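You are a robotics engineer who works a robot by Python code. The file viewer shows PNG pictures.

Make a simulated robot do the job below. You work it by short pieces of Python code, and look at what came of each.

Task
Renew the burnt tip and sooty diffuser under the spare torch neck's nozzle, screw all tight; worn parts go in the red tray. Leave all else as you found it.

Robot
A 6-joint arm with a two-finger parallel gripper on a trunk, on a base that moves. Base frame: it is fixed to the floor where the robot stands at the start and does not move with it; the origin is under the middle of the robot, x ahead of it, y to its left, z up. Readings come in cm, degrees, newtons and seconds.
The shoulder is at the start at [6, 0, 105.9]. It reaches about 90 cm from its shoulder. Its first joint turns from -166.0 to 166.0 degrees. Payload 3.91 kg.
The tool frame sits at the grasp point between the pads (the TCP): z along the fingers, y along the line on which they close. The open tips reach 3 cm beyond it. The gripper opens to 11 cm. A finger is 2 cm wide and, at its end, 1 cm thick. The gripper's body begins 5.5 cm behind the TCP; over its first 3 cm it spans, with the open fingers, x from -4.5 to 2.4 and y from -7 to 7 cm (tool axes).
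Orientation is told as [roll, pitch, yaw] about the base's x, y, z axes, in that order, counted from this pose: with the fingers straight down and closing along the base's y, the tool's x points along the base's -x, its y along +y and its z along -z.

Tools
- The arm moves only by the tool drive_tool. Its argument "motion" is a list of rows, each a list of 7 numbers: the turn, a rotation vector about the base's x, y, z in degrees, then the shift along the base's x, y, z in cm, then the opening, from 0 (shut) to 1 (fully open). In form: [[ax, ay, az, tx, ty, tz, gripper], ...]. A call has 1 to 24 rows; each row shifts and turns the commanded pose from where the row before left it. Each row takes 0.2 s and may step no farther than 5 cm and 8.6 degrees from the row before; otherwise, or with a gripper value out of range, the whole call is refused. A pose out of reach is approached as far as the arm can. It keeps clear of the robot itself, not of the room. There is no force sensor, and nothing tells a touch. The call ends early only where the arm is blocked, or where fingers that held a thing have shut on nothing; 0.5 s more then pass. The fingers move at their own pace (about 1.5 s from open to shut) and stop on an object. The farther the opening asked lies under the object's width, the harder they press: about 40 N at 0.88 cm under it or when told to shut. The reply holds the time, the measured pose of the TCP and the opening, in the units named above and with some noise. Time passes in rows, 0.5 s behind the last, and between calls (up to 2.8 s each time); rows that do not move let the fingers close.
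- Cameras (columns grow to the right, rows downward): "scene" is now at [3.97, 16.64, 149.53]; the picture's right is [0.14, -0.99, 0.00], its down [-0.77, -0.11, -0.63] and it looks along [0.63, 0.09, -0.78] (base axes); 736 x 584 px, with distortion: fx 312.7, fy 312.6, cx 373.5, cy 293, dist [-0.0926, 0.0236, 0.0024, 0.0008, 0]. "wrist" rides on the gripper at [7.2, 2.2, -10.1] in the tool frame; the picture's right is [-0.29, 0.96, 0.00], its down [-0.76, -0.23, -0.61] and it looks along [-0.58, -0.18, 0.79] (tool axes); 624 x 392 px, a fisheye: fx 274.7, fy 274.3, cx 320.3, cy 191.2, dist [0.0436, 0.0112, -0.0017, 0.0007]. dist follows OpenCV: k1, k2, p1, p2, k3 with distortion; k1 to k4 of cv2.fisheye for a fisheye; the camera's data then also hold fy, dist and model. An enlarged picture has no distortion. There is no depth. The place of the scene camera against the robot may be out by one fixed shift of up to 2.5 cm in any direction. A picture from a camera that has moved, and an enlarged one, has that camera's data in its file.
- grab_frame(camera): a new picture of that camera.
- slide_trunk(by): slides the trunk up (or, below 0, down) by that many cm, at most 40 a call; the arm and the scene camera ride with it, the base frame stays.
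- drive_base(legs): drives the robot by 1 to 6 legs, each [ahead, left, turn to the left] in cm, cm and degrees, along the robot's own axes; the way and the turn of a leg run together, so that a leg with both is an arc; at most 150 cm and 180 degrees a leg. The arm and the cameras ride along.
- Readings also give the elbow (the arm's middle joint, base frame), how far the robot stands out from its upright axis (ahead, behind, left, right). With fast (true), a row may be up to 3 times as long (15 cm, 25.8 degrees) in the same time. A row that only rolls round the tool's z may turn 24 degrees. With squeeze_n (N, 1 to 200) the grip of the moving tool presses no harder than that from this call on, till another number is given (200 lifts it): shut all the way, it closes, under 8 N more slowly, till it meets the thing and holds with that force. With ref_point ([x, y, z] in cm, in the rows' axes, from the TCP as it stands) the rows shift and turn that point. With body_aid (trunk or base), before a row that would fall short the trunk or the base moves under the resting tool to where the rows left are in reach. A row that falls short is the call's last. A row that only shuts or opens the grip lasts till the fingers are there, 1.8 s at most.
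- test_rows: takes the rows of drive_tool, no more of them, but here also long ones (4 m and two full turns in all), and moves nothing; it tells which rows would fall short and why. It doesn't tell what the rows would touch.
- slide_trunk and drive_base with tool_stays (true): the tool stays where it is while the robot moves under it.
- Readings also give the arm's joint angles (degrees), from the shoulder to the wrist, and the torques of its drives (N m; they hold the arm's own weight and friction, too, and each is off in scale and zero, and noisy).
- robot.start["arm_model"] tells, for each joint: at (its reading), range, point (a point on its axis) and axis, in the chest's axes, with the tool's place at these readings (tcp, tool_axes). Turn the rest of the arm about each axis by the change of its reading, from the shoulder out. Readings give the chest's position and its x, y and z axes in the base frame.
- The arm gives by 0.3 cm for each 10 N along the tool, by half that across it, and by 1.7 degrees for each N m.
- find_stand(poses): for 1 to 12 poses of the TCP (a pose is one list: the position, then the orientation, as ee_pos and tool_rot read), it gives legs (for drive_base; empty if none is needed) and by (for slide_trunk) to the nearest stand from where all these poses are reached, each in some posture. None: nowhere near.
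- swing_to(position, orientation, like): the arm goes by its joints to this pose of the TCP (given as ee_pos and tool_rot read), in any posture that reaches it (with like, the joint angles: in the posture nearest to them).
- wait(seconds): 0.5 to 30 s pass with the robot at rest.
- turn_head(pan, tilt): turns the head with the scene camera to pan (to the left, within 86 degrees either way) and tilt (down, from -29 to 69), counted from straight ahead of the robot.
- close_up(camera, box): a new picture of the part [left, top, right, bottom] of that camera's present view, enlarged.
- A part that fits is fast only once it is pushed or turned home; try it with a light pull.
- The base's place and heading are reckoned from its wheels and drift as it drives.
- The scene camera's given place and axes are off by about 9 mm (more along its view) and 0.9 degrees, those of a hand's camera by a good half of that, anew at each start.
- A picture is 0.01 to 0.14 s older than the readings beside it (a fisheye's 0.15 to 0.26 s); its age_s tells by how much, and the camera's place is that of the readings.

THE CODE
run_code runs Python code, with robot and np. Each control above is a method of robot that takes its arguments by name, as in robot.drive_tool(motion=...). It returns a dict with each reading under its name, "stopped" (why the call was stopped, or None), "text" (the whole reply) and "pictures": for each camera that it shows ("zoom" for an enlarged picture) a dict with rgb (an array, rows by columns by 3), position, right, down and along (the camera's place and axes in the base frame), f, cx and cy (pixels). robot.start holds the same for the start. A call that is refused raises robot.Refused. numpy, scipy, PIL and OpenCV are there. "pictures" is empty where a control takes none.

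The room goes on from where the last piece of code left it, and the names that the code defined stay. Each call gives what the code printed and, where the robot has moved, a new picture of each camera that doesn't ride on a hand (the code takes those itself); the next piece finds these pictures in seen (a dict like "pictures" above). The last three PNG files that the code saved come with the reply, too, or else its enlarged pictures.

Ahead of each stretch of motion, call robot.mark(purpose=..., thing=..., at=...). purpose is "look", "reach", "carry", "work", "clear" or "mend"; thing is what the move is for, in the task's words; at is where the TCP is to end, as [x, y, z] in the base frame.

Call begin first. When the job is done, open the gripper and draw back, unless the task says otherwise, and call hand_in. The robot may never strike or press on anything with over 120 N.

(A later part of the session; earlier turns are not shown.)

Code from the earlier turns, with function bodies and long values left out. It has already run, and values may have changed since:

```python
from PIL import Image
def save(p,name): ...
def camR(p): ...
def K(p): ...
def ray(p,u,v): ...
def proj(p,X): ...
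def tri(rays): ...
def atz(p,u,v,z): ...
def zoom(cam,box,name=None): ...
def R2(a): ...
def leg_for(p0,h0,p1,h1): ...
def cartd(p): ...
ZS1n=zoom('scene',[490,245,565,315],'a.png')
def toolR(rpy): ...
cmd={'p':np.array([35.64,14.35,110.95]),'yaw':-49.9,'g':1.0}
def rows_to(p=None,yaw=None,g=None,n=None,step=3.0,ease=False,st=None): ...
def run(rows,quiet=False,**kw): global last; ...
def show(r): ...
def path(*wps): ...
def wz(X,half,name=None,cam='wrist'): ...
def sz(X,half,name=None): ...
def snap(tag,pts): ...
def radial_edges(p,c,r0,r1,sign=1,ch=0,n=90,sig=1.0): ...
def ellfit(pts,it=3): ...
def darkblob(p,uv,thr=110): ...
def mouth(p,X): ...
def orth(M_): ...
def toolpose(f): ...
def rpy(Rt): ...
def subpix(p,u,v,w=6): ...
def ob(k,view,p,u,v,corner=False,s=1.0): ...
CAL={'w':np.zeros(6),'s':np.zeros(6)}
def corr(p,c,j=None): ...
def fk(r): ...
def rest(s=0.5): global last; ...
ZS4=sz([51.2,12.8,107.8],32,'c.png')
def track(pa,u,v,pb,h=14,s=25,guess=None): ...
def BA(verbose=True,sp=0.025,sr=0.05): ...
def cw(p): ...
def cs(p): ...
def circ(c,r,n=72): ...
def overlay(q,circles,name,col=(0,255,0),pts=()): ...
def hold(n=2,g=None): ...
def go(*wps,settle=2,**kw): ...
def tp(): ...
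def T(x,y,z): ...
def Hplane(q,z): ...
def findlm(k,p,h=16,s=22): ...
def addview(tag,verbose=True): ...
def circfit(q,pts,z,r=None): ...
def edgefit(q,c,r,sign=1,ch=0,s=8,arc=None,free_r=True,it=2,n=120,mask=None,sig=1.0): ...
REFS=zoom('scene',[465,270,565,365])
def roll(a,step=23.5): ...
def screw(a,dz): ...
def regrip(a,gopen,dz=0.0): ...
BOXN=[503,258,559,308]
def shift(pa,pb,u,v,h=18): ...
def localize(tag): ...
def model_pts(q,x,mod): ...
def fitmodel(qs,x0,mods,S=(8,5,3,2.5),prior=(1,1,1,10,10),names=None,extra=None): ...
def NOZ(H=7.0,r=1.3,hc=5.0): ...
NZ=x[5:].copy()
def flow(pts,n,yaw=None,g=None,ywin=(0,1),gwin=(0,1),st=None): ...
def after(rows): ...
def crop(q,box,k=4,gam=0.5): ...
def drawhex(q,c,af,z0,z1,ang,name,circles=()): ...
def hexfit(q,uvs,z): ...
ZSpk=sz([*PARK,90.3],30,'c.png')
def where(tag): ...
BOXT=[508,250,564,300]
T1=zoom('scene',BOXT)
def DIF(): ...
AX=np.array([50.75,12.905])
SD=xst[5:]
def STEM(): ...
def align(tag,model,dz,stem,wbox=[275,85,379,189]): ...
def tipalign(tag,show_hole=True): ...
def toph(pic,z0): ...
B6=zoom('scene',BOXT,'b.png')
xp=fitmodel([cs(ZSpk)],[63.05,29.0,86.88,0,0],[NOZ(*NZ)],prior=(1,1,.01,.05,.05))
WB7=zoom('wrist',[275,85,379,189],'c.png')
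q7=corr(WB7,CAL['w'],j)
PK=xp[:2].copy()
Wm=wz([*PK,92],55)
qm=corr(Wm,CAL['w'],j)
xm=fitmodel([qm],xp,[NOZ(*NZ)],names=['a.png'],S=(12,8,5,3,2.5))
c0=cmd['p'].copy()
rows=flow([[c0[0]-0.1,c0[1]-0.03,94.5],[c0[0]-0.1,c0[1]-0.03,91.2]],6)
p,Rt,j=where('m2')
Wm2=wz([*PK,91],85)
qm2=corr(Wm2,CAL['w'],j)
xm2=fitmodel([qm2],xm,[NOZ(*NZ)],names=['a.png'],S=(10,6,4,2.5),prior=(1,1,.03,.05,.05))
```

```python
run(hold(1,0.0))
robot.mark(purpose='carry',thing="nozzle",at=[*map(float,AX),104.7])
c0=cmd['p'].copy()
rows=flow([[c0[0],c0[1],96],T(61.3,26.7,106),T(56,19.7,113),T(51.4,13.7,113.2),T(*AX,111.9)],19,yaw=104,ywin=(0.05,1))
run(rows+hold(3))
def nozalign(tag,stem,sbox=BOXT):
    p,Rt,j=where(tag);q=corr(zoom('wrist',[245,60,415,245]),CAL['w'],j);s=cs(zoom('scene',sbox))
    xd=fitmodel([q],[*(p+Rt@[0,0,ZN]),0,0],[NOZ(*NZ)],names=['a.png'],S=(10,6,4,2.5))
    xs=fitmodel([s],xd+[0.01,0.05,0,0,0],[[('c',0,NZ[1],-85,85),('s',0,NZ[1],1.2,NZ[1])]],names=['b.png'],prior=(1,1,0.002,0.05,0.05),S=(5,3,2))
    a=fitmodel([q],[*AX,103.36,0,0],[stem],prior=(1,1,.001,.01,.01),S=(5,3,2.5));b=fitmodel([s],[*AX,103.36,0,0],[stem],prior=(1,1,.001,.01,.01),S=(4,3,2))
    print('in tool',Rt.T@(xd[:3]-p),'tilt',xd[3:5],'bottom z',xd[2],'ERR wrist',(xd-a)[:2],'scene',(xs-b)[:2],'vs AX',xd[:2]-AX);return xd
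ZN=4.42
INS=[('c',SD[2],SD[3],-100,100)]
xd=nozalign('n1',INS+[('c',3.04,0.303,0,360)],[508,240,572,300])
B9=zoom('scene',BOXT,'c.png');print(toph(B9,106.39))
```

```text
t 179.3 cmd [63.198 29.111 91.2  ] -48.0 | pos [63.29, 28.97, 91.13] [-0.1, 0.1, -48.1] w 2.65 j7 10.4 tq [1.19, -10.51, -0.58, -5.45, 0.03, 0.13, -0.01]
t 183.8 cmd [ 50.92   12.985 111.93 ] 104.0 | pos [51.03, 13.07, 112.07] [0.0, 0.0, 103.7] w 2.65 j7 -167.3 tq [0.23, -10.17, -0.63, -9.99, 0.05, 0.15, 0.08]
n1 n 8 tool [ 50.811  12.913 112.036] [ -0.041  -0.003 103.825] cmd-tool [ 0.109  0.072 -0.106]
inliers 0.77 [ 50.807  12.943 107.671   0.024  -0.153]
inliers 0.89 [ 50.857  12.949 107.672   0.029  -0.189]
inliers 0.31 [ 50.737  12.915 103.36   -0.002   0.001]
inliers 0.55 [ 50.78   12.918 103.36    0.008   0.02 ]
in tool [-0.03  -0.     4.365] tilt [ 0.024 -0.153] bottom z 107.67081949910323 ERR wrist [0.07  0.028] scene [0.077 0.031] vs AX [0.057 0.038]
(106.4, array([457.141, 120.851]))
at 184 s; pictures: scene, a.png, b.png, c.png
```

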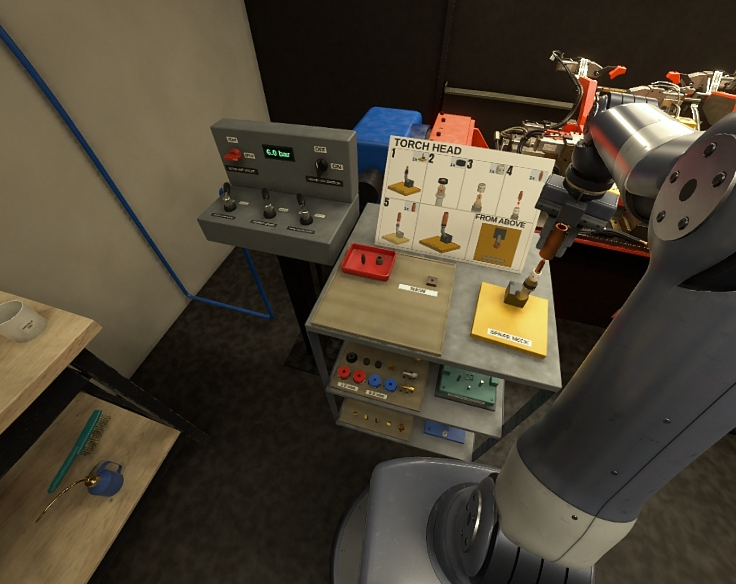

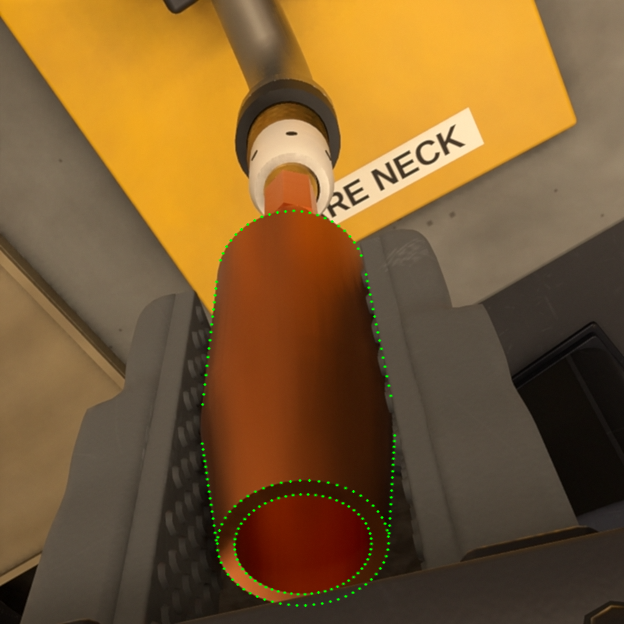

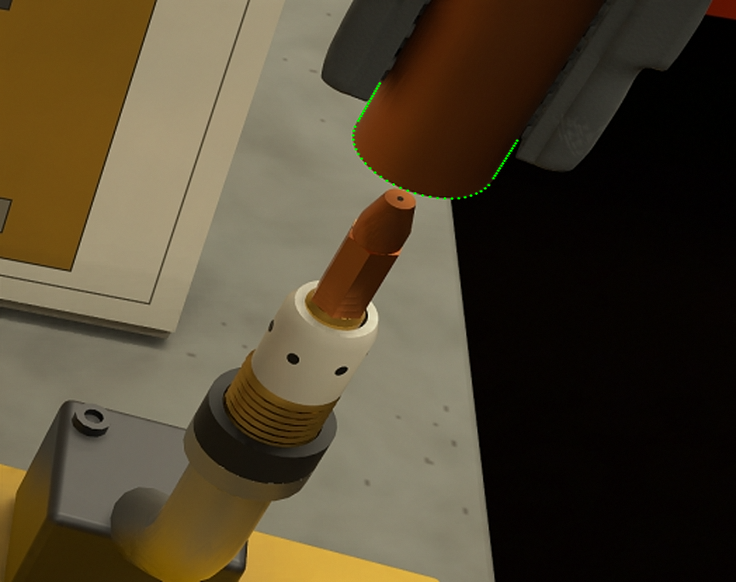

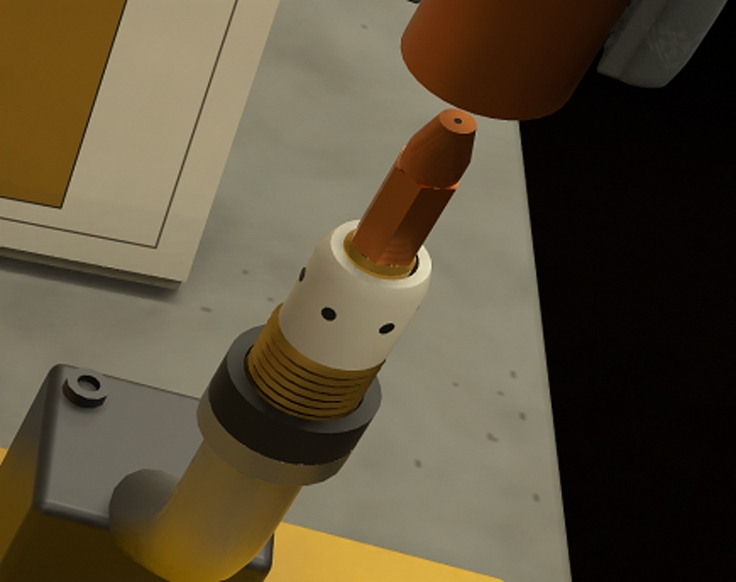

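```python
robot.mark(purpose='work',thing="nozzle",at=[*map(float,AX),104.2]);ZN=4.38
run([[0,0,0,-0.005,-0.004,dz,0.0] for dz in (-0.6,-0.9,-0.9,-0.8,-0.5,-0.3)]+hold(2))
xd=nozalign('n2',INS)
```

```text
t 185.5 cmd [ 50.89   12.961 107.93 ] 104.0 | pos [50.94, 12.83, 107.9] [-0.1, -0.1, 103.6] w 2.65 j7 -167.4 tq [0.65, -10.88, -0.48, -9.32, 0.04, 0.02, 0.03]
n2 n 8 tool [ 50.674  12.851 107.986] [ -0.077  -0.078 103.739] cmd-tool [ 0.216  0.11  -0.056]
inliers 0.76 [ 50.673  12.894 103.619  -0.003  -0.255]
inliers 0.79 [ 50.702  12.91  103.62   -0.002  -0.244]
inliers 0.91 [ 50.73   12.902 103.36   -0.      0.   ]
inliers 0.88 [ 50.757  12.901 103.36    0.001   0.   ]
in tool [-0.036 -0.003  4.368] tilt [-0.003 -0.255] bottom z 103.61873369060892 ERR wrist [-0.057 -0.008] scene [-0.055  0.01 ] vs AX [-0.077 -0.011]
at 186 s; pictures: scene, a.png, b.png
```

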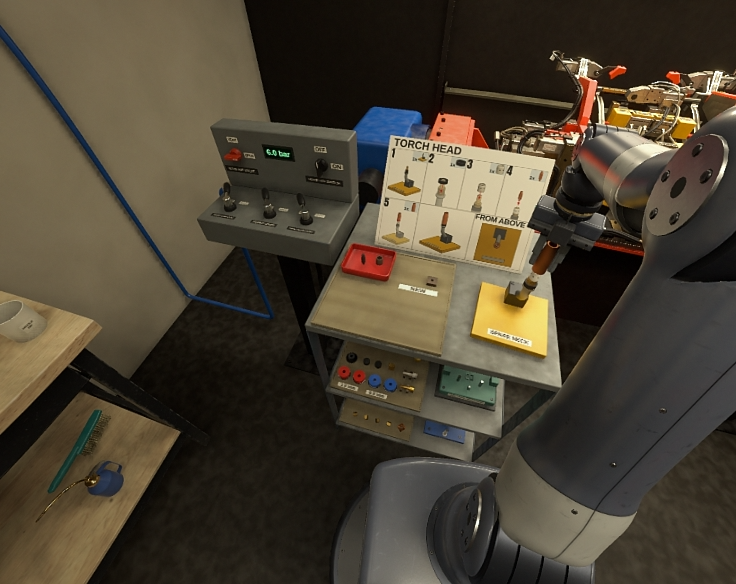

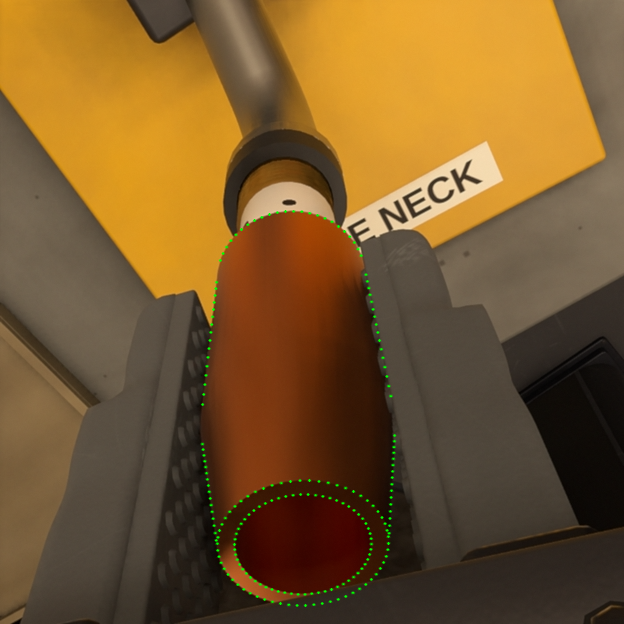

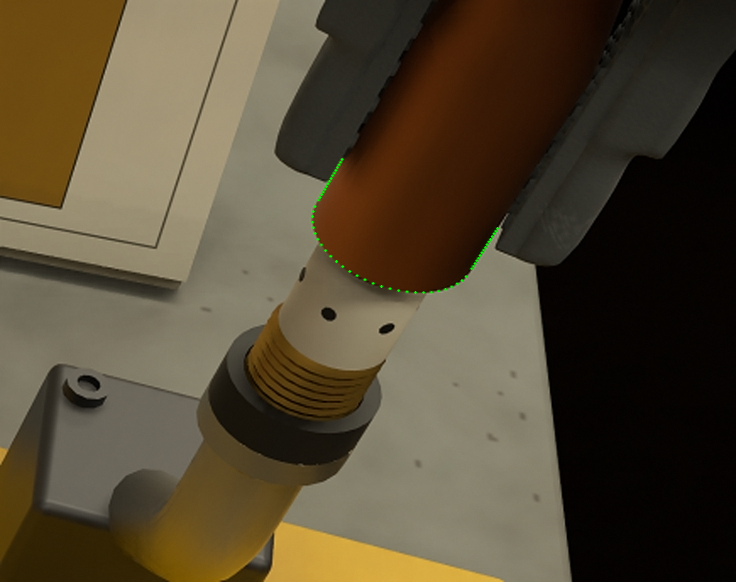

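```python
run([[0,0,0,0.006,0.001,dz,0.0] for dz in (-0.3,-0.35,-0.45,-0.5,-0.4,-0.25)]+hold(2))
xd=nozalign('n3',INS)
```

```text
t 187.2 cmd [ 50.926  12.967 105.68 ] 104.0 | pos [50.88, 13.04, 105.68] [0.0, -0.1, 103.6] w 2.65 j7 -167.3 tq [0.58, -10.91, -0.59, -9.08, 0.07, 0.07, 0.01]
n3 n 8 tool [ 50.7    12.92  105.762] [ -0.037  -0.082 103.734] cmd-tool [ 0.226  0.047 -0.082]
inliers 0.77 [ 50.694  12.949 101.397   0.049  -0.159]
inliers 0.75 [ 50.713  12.991 101.397   0.047  -0.14 ]
inliers 0.85 [ 50.738  12.913 103.36    0.     -0.   ]
inliers 0.68 [ 50.756  12.897 103.36    0.     -0.   ]
in tool [-0.023  0.002  4.365] tilt [ 0.049 -0.159] bottom z 101.39683231984966 ERR wrist [-0.045  0.036] scene [-0.043  0.094] vs AX [-0.056  0.044]
at 187 s; pictures: scene, a.png, b.png
```

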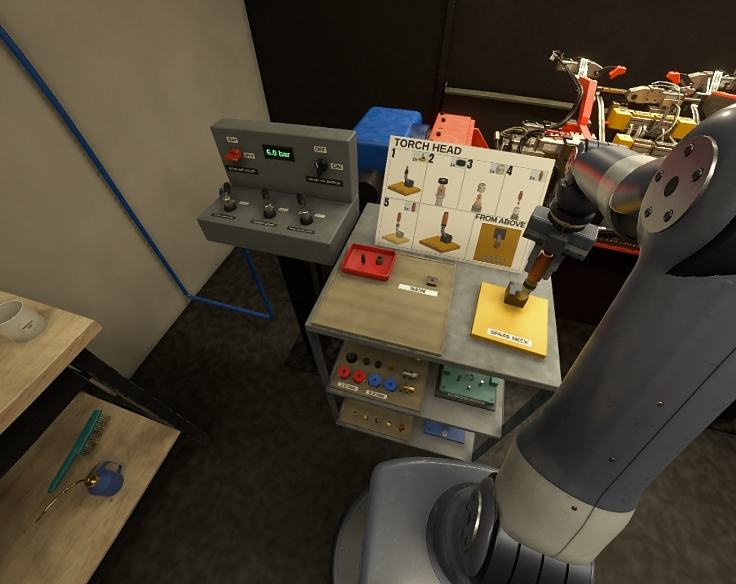

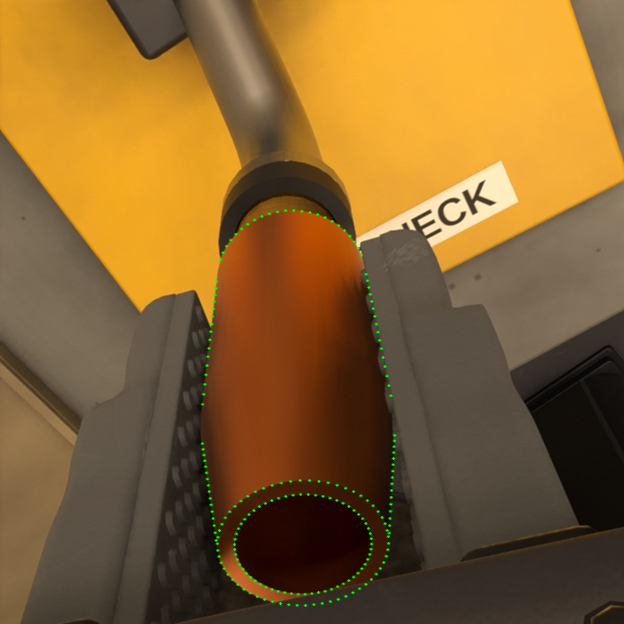

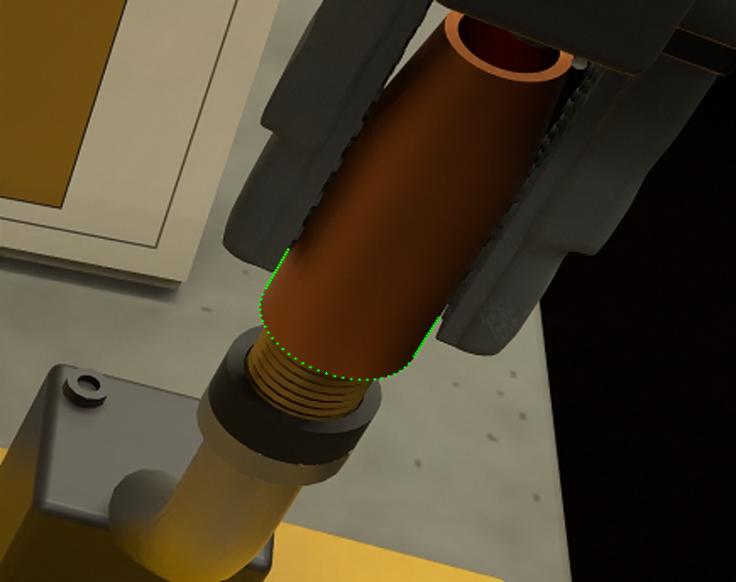

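```python
run([[0,0,0,0.025,-0.035,-0.15,0.0]]+[[0,0,0,0,0,dz,0.0] for dz in (-0.25,-0.3,-0.25,-0.22,-0.18)]+hold(2))
xd=nozalign('n4',INS);C0=zoom('scene',BOXN)
```

```text
t 188.9 cmd [ 50.951  12.932 104.33 ] 104.0 | pos [50.91, 12.97, 104.64] [0.0, -0.1, 103.6] w 2.65 j7 -167.3 tq [1.18, -8.96, -0.62, -7.68, -0.02, -0.55, -0.01]
n4 n 8 tool [ 50.748  12.876 104.631] [  0.001  -0.1   103.762] cmd-tool [ 0.203  0.056 -0.301]
inliers 0.77 [ 50.744  12.89  100.26    0.012   0.055]
inliers 0.8 [ 50.751  12.936 100.26    0.034   0.045]
inliers 0.74 [ 50.747  12.916 103.36   -0.      0.   ]
inliers 0.65 [ 50.76   12.895 103.36    0.     -0.   ]
in tool [-0.007  0.     4.371] tilt [0.012 0.055] bottom z 100.25963516056979 ERR wrist [-0.004 -0.026] scene [-0.009  0.041] vs AX [-0.006 -0.015]
at 189 s; pictures: scene, a.png, b.png
```

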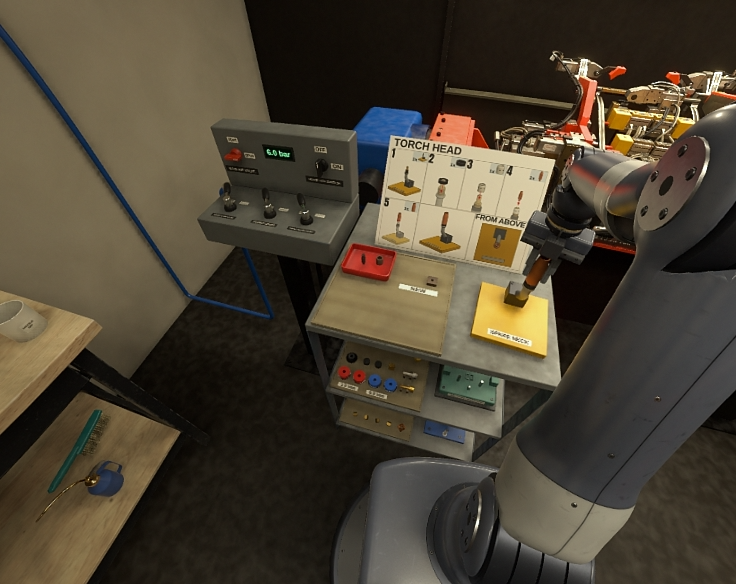

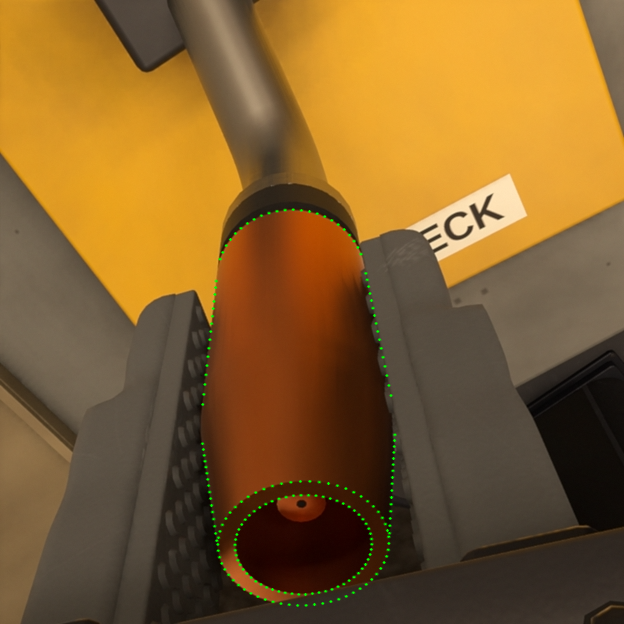

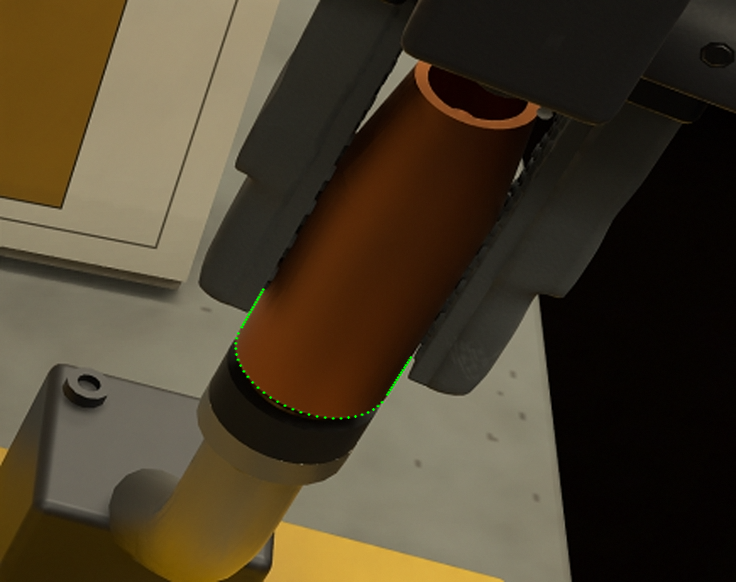

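```python
run(screw(-330,-0.06)+hold(2))
xd=nozalign('n5',INS)
```

```text
t 192.4 cmd [ 50.951  12.932 104.27 ] -226.0 | pos [50.83, 12.96, 104.41] [0.0, -0.1, 133.4] w 2.65 j7 163.0 tq [-1.18, -10.79, -0.5, -8.37, 0.54, -0.5, 0.05]
n5 n 7 tool [ 50.766  12.891 104.447] [  0.035  -0.175 134.112] cmd-tool [ 0.185  0.041 -0.177]
inliers 0.83 [ 50.754  12.907 100.064  -0.006   0.042]
inliers 0.69 [ 50.756  12.935 100.065   0.017   0.037]
inliers 0.71 [ 50.706  12.983 103.36   -0.      0.001]
inliers 0.71 [ 50.768  12.899 103.36    0.002   0.   ]
in tool [-0.006 -0.005  4.383] tilt [-0.006  0.042] bottom z 100.06433050073728 ERR wrist [ 0.048 -0.077] scene [-0.012  0.036] vs AX [0.004 0.002]
at 192 s; pictures: scene, a.png, b.png
```

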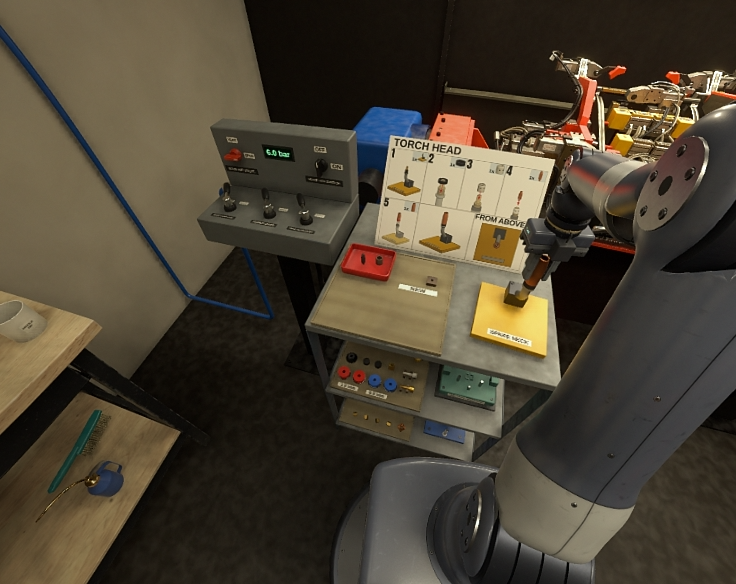

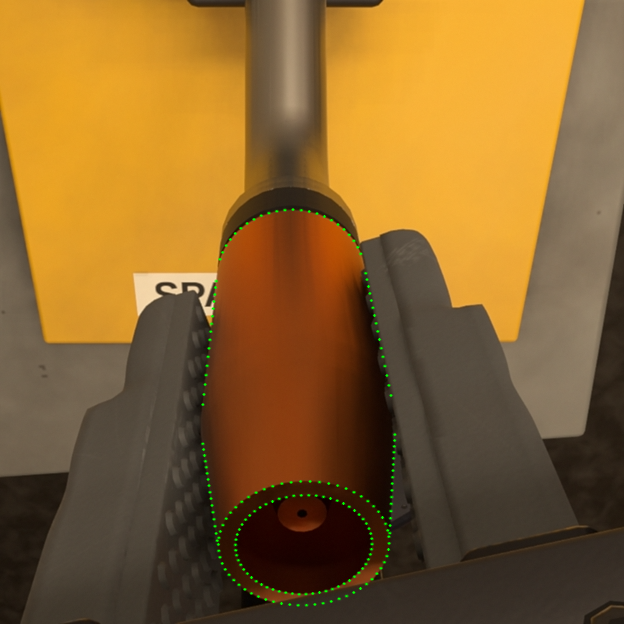

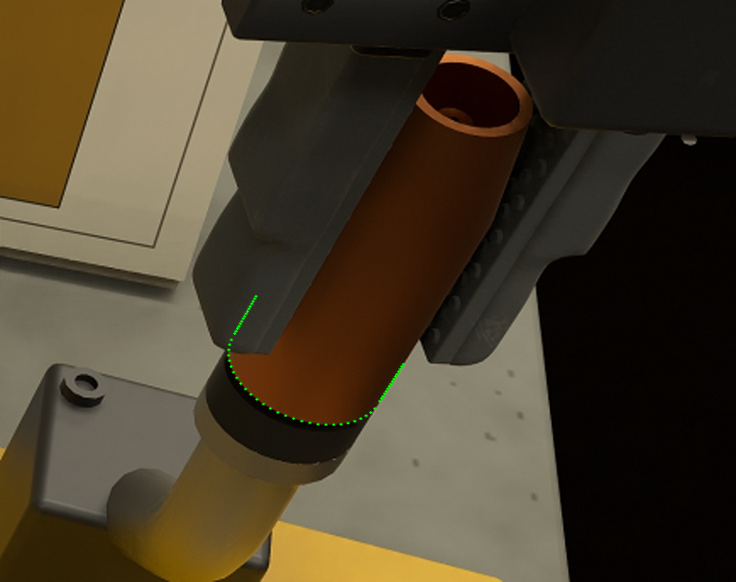

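```python
run([[0,0,0,-0.05,0,0.08,0.0]]+regrip(330,0.33))
run(screw(-165,-0.1)+screw(-165,-0.1))
run(regrip(130,0.33))
run(screw(-48,-0.03)+hold(1));xd=nozalign('n6',INS)
```

```text
t 196.9 cmd [ 50.901  12.932 104.35 ] 104.0 | pos [50.93, 12.88, 104.37] [-0.1, 0.3, 103.9] w 2.62 j7 -167.6 tq [0.92, -10.78, -0.53, -8.53, -0.11, 0.16, 0.05]
t 201.0 cmd [ 50.901  12.932 104.15 ] -226.0 | pos [50.92, 12.88, 104.16] [0.0, 0.2, 133.7] w 2.63 j7 162.6 tq [0.63, -10.13, -0.54, -6.98, -0.04, -0.09, 0.07]
t 203.5 cmd [ 50.901  12.932 104.15 ] -96.0 | pos [50.89, 12.91, 104.19] [-0.2, -0.2, -96.1] w 2.68 j7 32.7 tq [-0.02, -11.0, -0.65, -9.16, 0.66, -0.35, -0.01]
t 204.5 cmd [ 50.901  12.932 104.12 ] -144.0 | pos [50.89, 12.91, 104.16] [-0.1, -0.2, -144.3] w 2.65 j7 80.6 tq [1.07, -10.23, -0.37, -8.49, 0.24, 0.41, 0.03]
n6 n 4 tool [ 50.681  12.815 104.14 ] [  -0.145   -0.08  -142.543] cmd-tool [ 0.22   0.117 -0.02 ]
inliers 0.67 [50.675 12.833 99.82  -0.006 -0.051]
inliers 0.66 [50.772 12.892 99.82  -0.012 -0.061]
inliers 0.74 [ 50.678  12.831 103.36   -0.     -0.   ]
inliers 0.76 [ 50.769  12.904 103.36   -0.001   0.   ]
in tool [ 0.012 -0.007  4.32 ] tilt [-0.006 -0.051] bottom z 99.81989157891753 ERR wrist [-0.003  0.002] scene [ 0.003 -0.012] vs AX [-0.075 -0.072]
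at 205 s; pictures: scene, a.png, b.png
```

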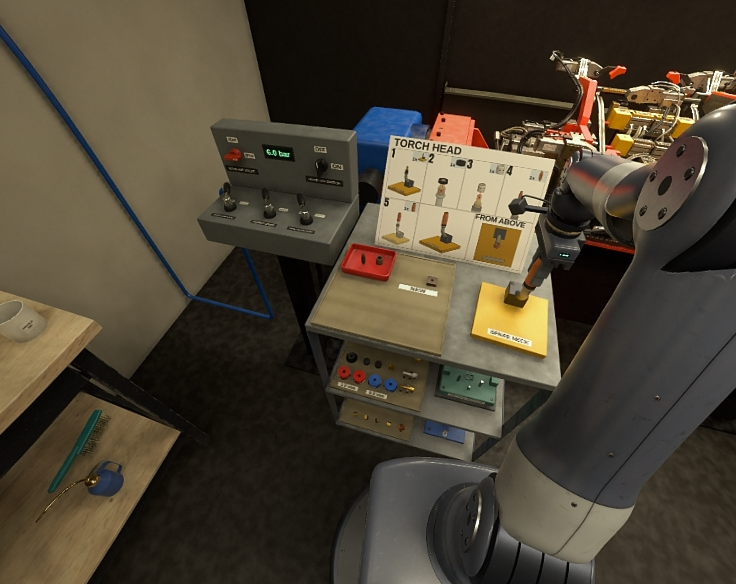

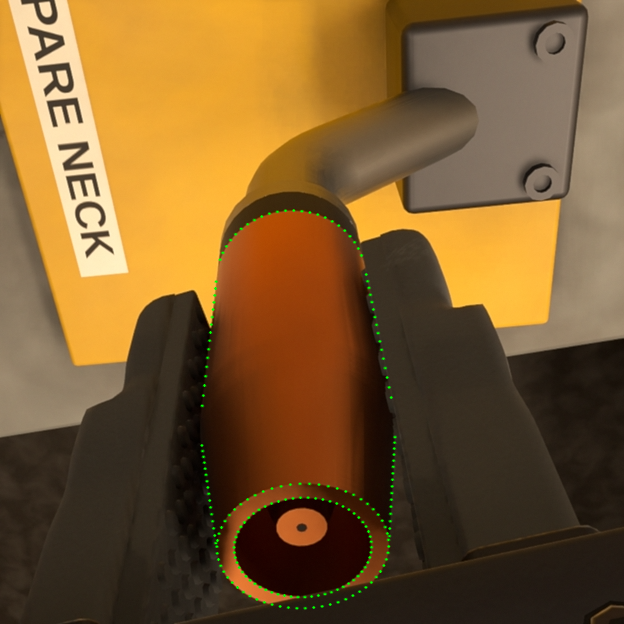

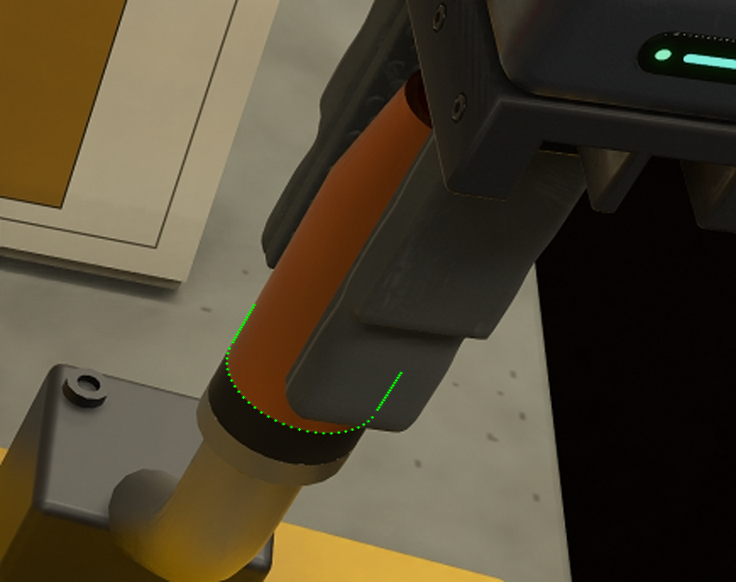

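```python
hi=0
for a in (-12,-6,-6,-6,-8,-8,-10,-10,-10):
    r=run(roll(a));P4=zoom('scene',[465,270,565,365])
    d=np.array([shift(REFS,P4,*uv,12)[:2] for uv in ((193,355),(463,462),(157,78))]);print('   plate',d.ravel())
    hi+=r['joint torques'][-1]>0.17
    if hi>=3 or np.abs(d).max()>4 or r['stopped'] or r['joint torques'][-1]>1.5: break
save(P4,'a.png');zoom('wrist',[245,60,415,245],'b.png');0
```

```text
t 205.1 cmd [ 50.901  12.932 104.12 ] -156.0 | pos [50.89, 12.91, 104.15] [-0.2, -0.1, -156.1] w 2.65 j7 92.5 tq [0.19, -10.31, -0.59, -8.04, 0.32, -0.78, 0.01]
   plate [-0.189 -0.35  -0.302 -0.312 -0.103 -0.183]
t 205.6 cmd [ 50.901  12.932 104.12 ] -162.0 | pos [50.89, 12.91, 104.15] [-0.1, -0.1, -161.8] w 2.65 j7 98.2 tq [0.41, -10.3, -0.73, -9.85, 0.46, 0.0, 0.19]
   plate [-0.33  -0.457 -0.714 -0.694 -0.233 -0.3  ]
t 206.1 cmd [ 50.901  12.932 104.12 ] -168.0 | pos [50.92, 12.92, 104.14] [0.0, -0.1, -167.5] w 2.67 j7 104.1 tq [0.86, -9.61, -0.47, -7.49, 0.17, 0.17, 0.21]
   plate [ 0.098 -0.064  0.022 -0.053  0.211  0.077]
t 206.6 cmd [ 50.901  12.932 104.12 ] -174.0 | pos [50.95, 12.92, 104.12] [0.0, -0.2, -173.9] w 2.65 j7 110.5 tq [0.77, -10.33, -0.6, -7.07, 0.12, -0.1, 0.15]
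   plate [0.17  0.004 0.148 0.023 0.29  0.074]
t 207.1 cmd [ 50.901  12.932 104.12 ] -182.0 | pos [50.95, 12.91, 104.11] [0.1, -0.1, 178.0] w 2.58 j7 118.5 tq [1.17, -10.2, -0.96, -7.79, 0.08, 0.44, 0.13]
   plate [-0.11   0.012 -0.101  0.055  0.009  0.004]
t 207.7 cmd [ 50.901  12.932 104.12 ] -190.0 | pos [50.96, 12.9, 104.11] [0.0, -0.2, 170.7] w 2.59 j7 125.9 tq [1.21, -9.78, -0.45, -7.37, 0.31, 0.38, 0.37]
   plate [-0.05   0.015 -0.057  0.052  0.088  0.037]
at 208 s; pictures: scene, a.png, b.png
```

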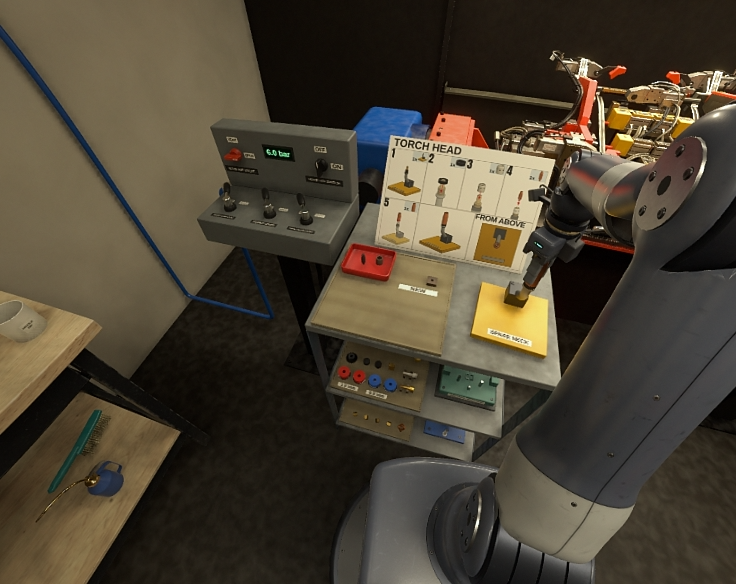

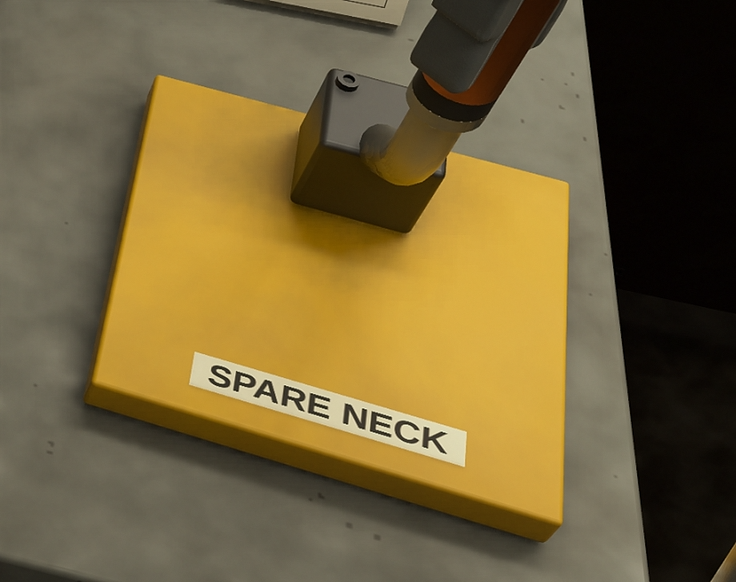

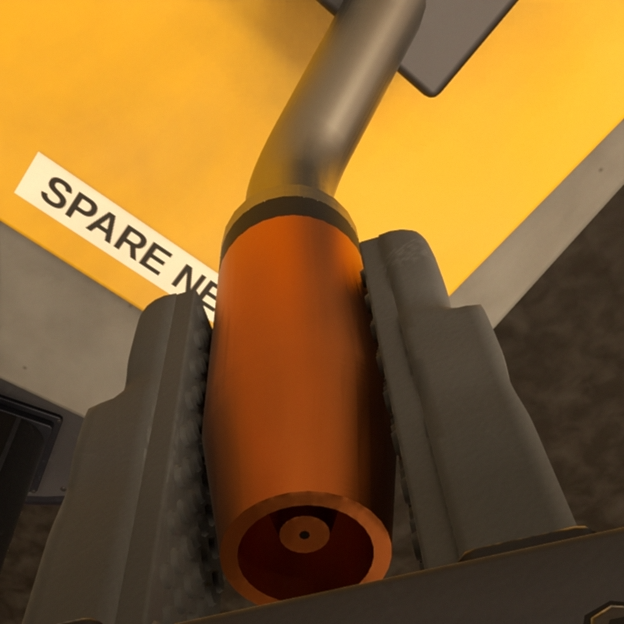

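```python
E0=zoom('scene',BOXT)
run([[0,0,0.6,0,0,0.2,0.0],[0,0,0,0,0,0.15,0.0]]+hold(1));E1=zoom('scene',BOXT,'a.png')
print(shift(E0,E1,300,430),shift(E0,E1,300,470),shift(E0,E1,85,386))
```

```text
t 208.3 cmd [ 50.901  12.932 104.47 ] -189.4 | pos [50.96, 12.9, 104.11] [0.0, -0.2, 170.6] w 2.58 j7 125.9 tq [1.81, -12.09, -0.44, -11.06, -0.33, 0.21, 0.21]
[ 1.461 -0.061  0.995] [2.892 0.319 0.984] [1.982 0.07  0.997]
at 208 s; pictures: scene, a.png
```

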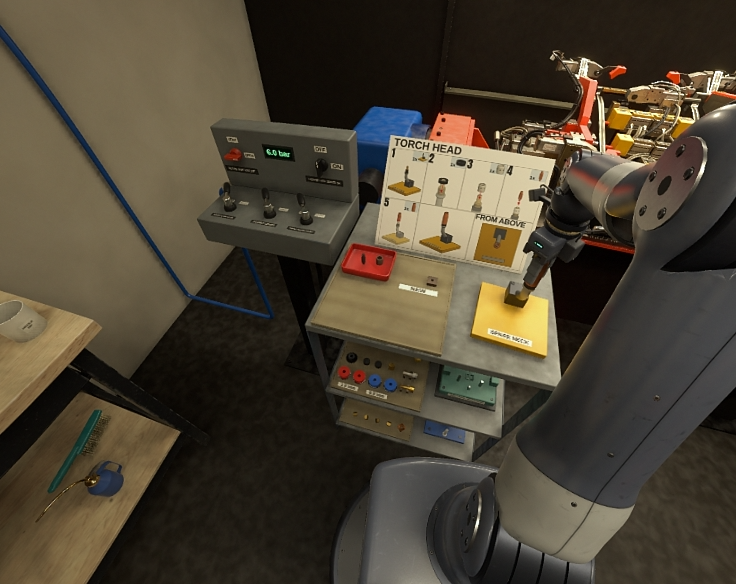

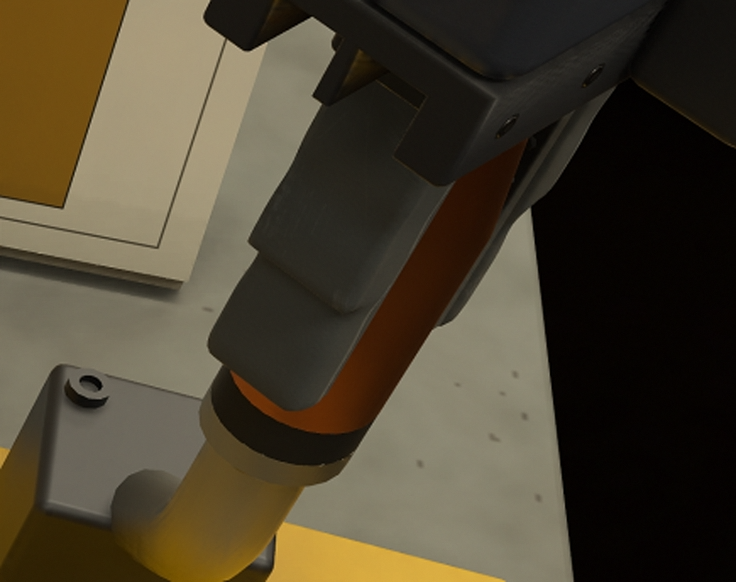

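```python
robot.mark(purpose='clear',thing="nozzle",at=[42,16,120])
rows=[[0,0,0,0,0,-0.25,0.0]]+hold(1,0.5);st=after(rows);st['g']=1.0
rows+=flow([[50.9,12.93,111],[48.5,13.8,117],[42,16,120]],9,g=1.0,st=st)
run(rows+hold(1,1.0))
F1=zoom('scene',[490,245,565,315]);xf=fitmodel([cs(F1)],[*AX,99.83,0,0],[NOZ(*NZ)],prior=(.003,.003,1,.05,.05));x0_=fitmodel([cs(ZS4)],[*AX,99.83,0,0],[NOZ(*NZ)],prior=(.003,.003,1,.05,.05))
Image.fromarray(np.hstack([ZS1n['rgb'][:,130:620],F1['rgb'][:,130:620]])).save('a.png')
zoom('scene',[325,222,465,320],'b.png');zoom('scene',[190,110,580,400],'c.png');0
```

```text
t 211.5 cmd [ 42.  16. 120.] -189.4 | pos [41.94, 16.14, 120.06] [0.3, 0.1, 170.6] w 10.97 j7 116.4 tq [0.11, -7.37, -0.83, -9.9, -0.03, 0.16, 0.06]
inliers 0.96 [50.772 12.909 99.85   0.14   0.19 ]
inliers 0.97 [50.759 12.908 99.836  0.144  0.119]
at 211 s; pictures: scene, a.png, b.png, c.png
```

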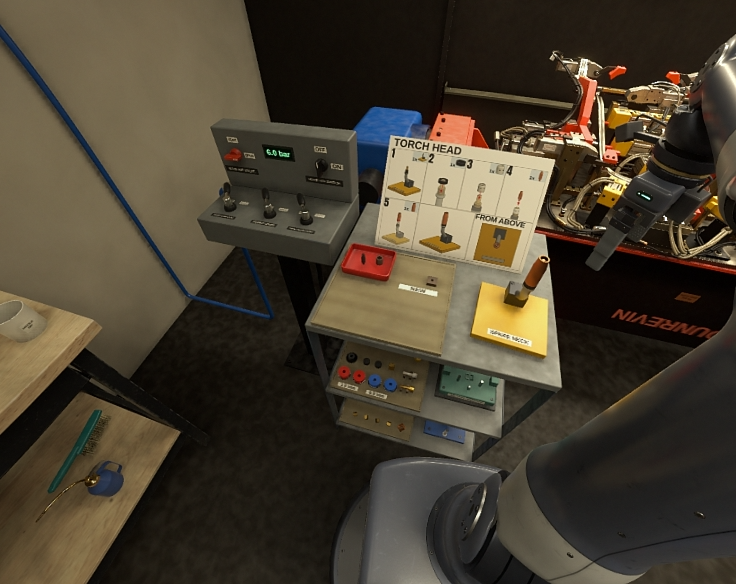

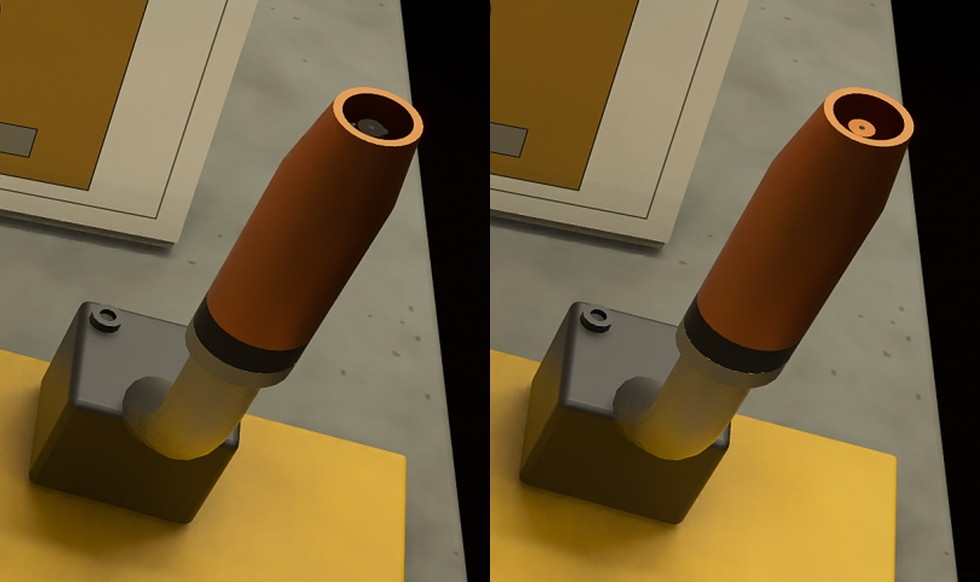

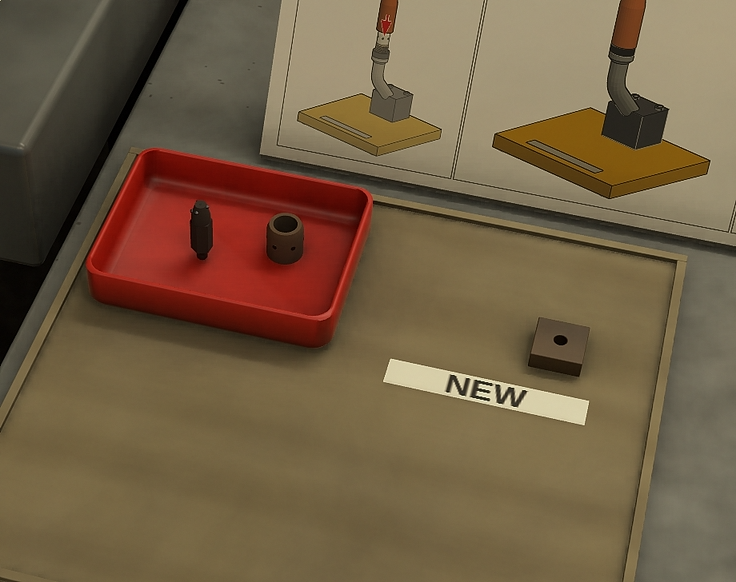

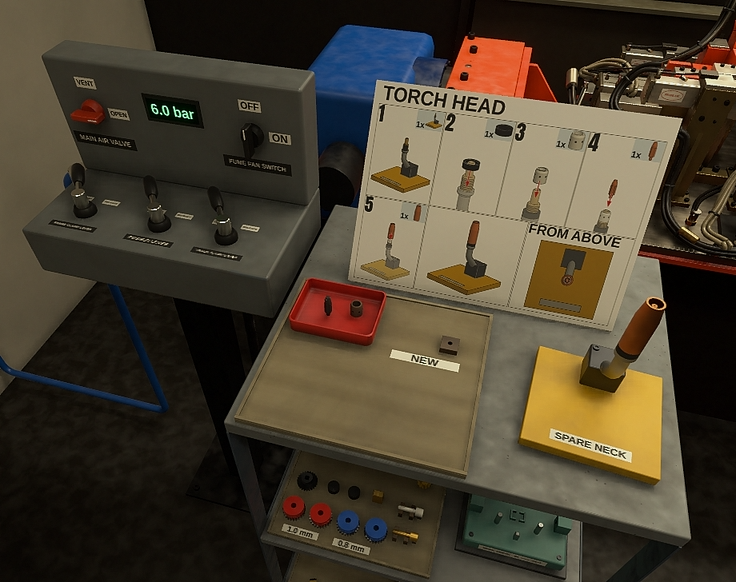

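Request:
hand_in()

```text
Handed in.
```

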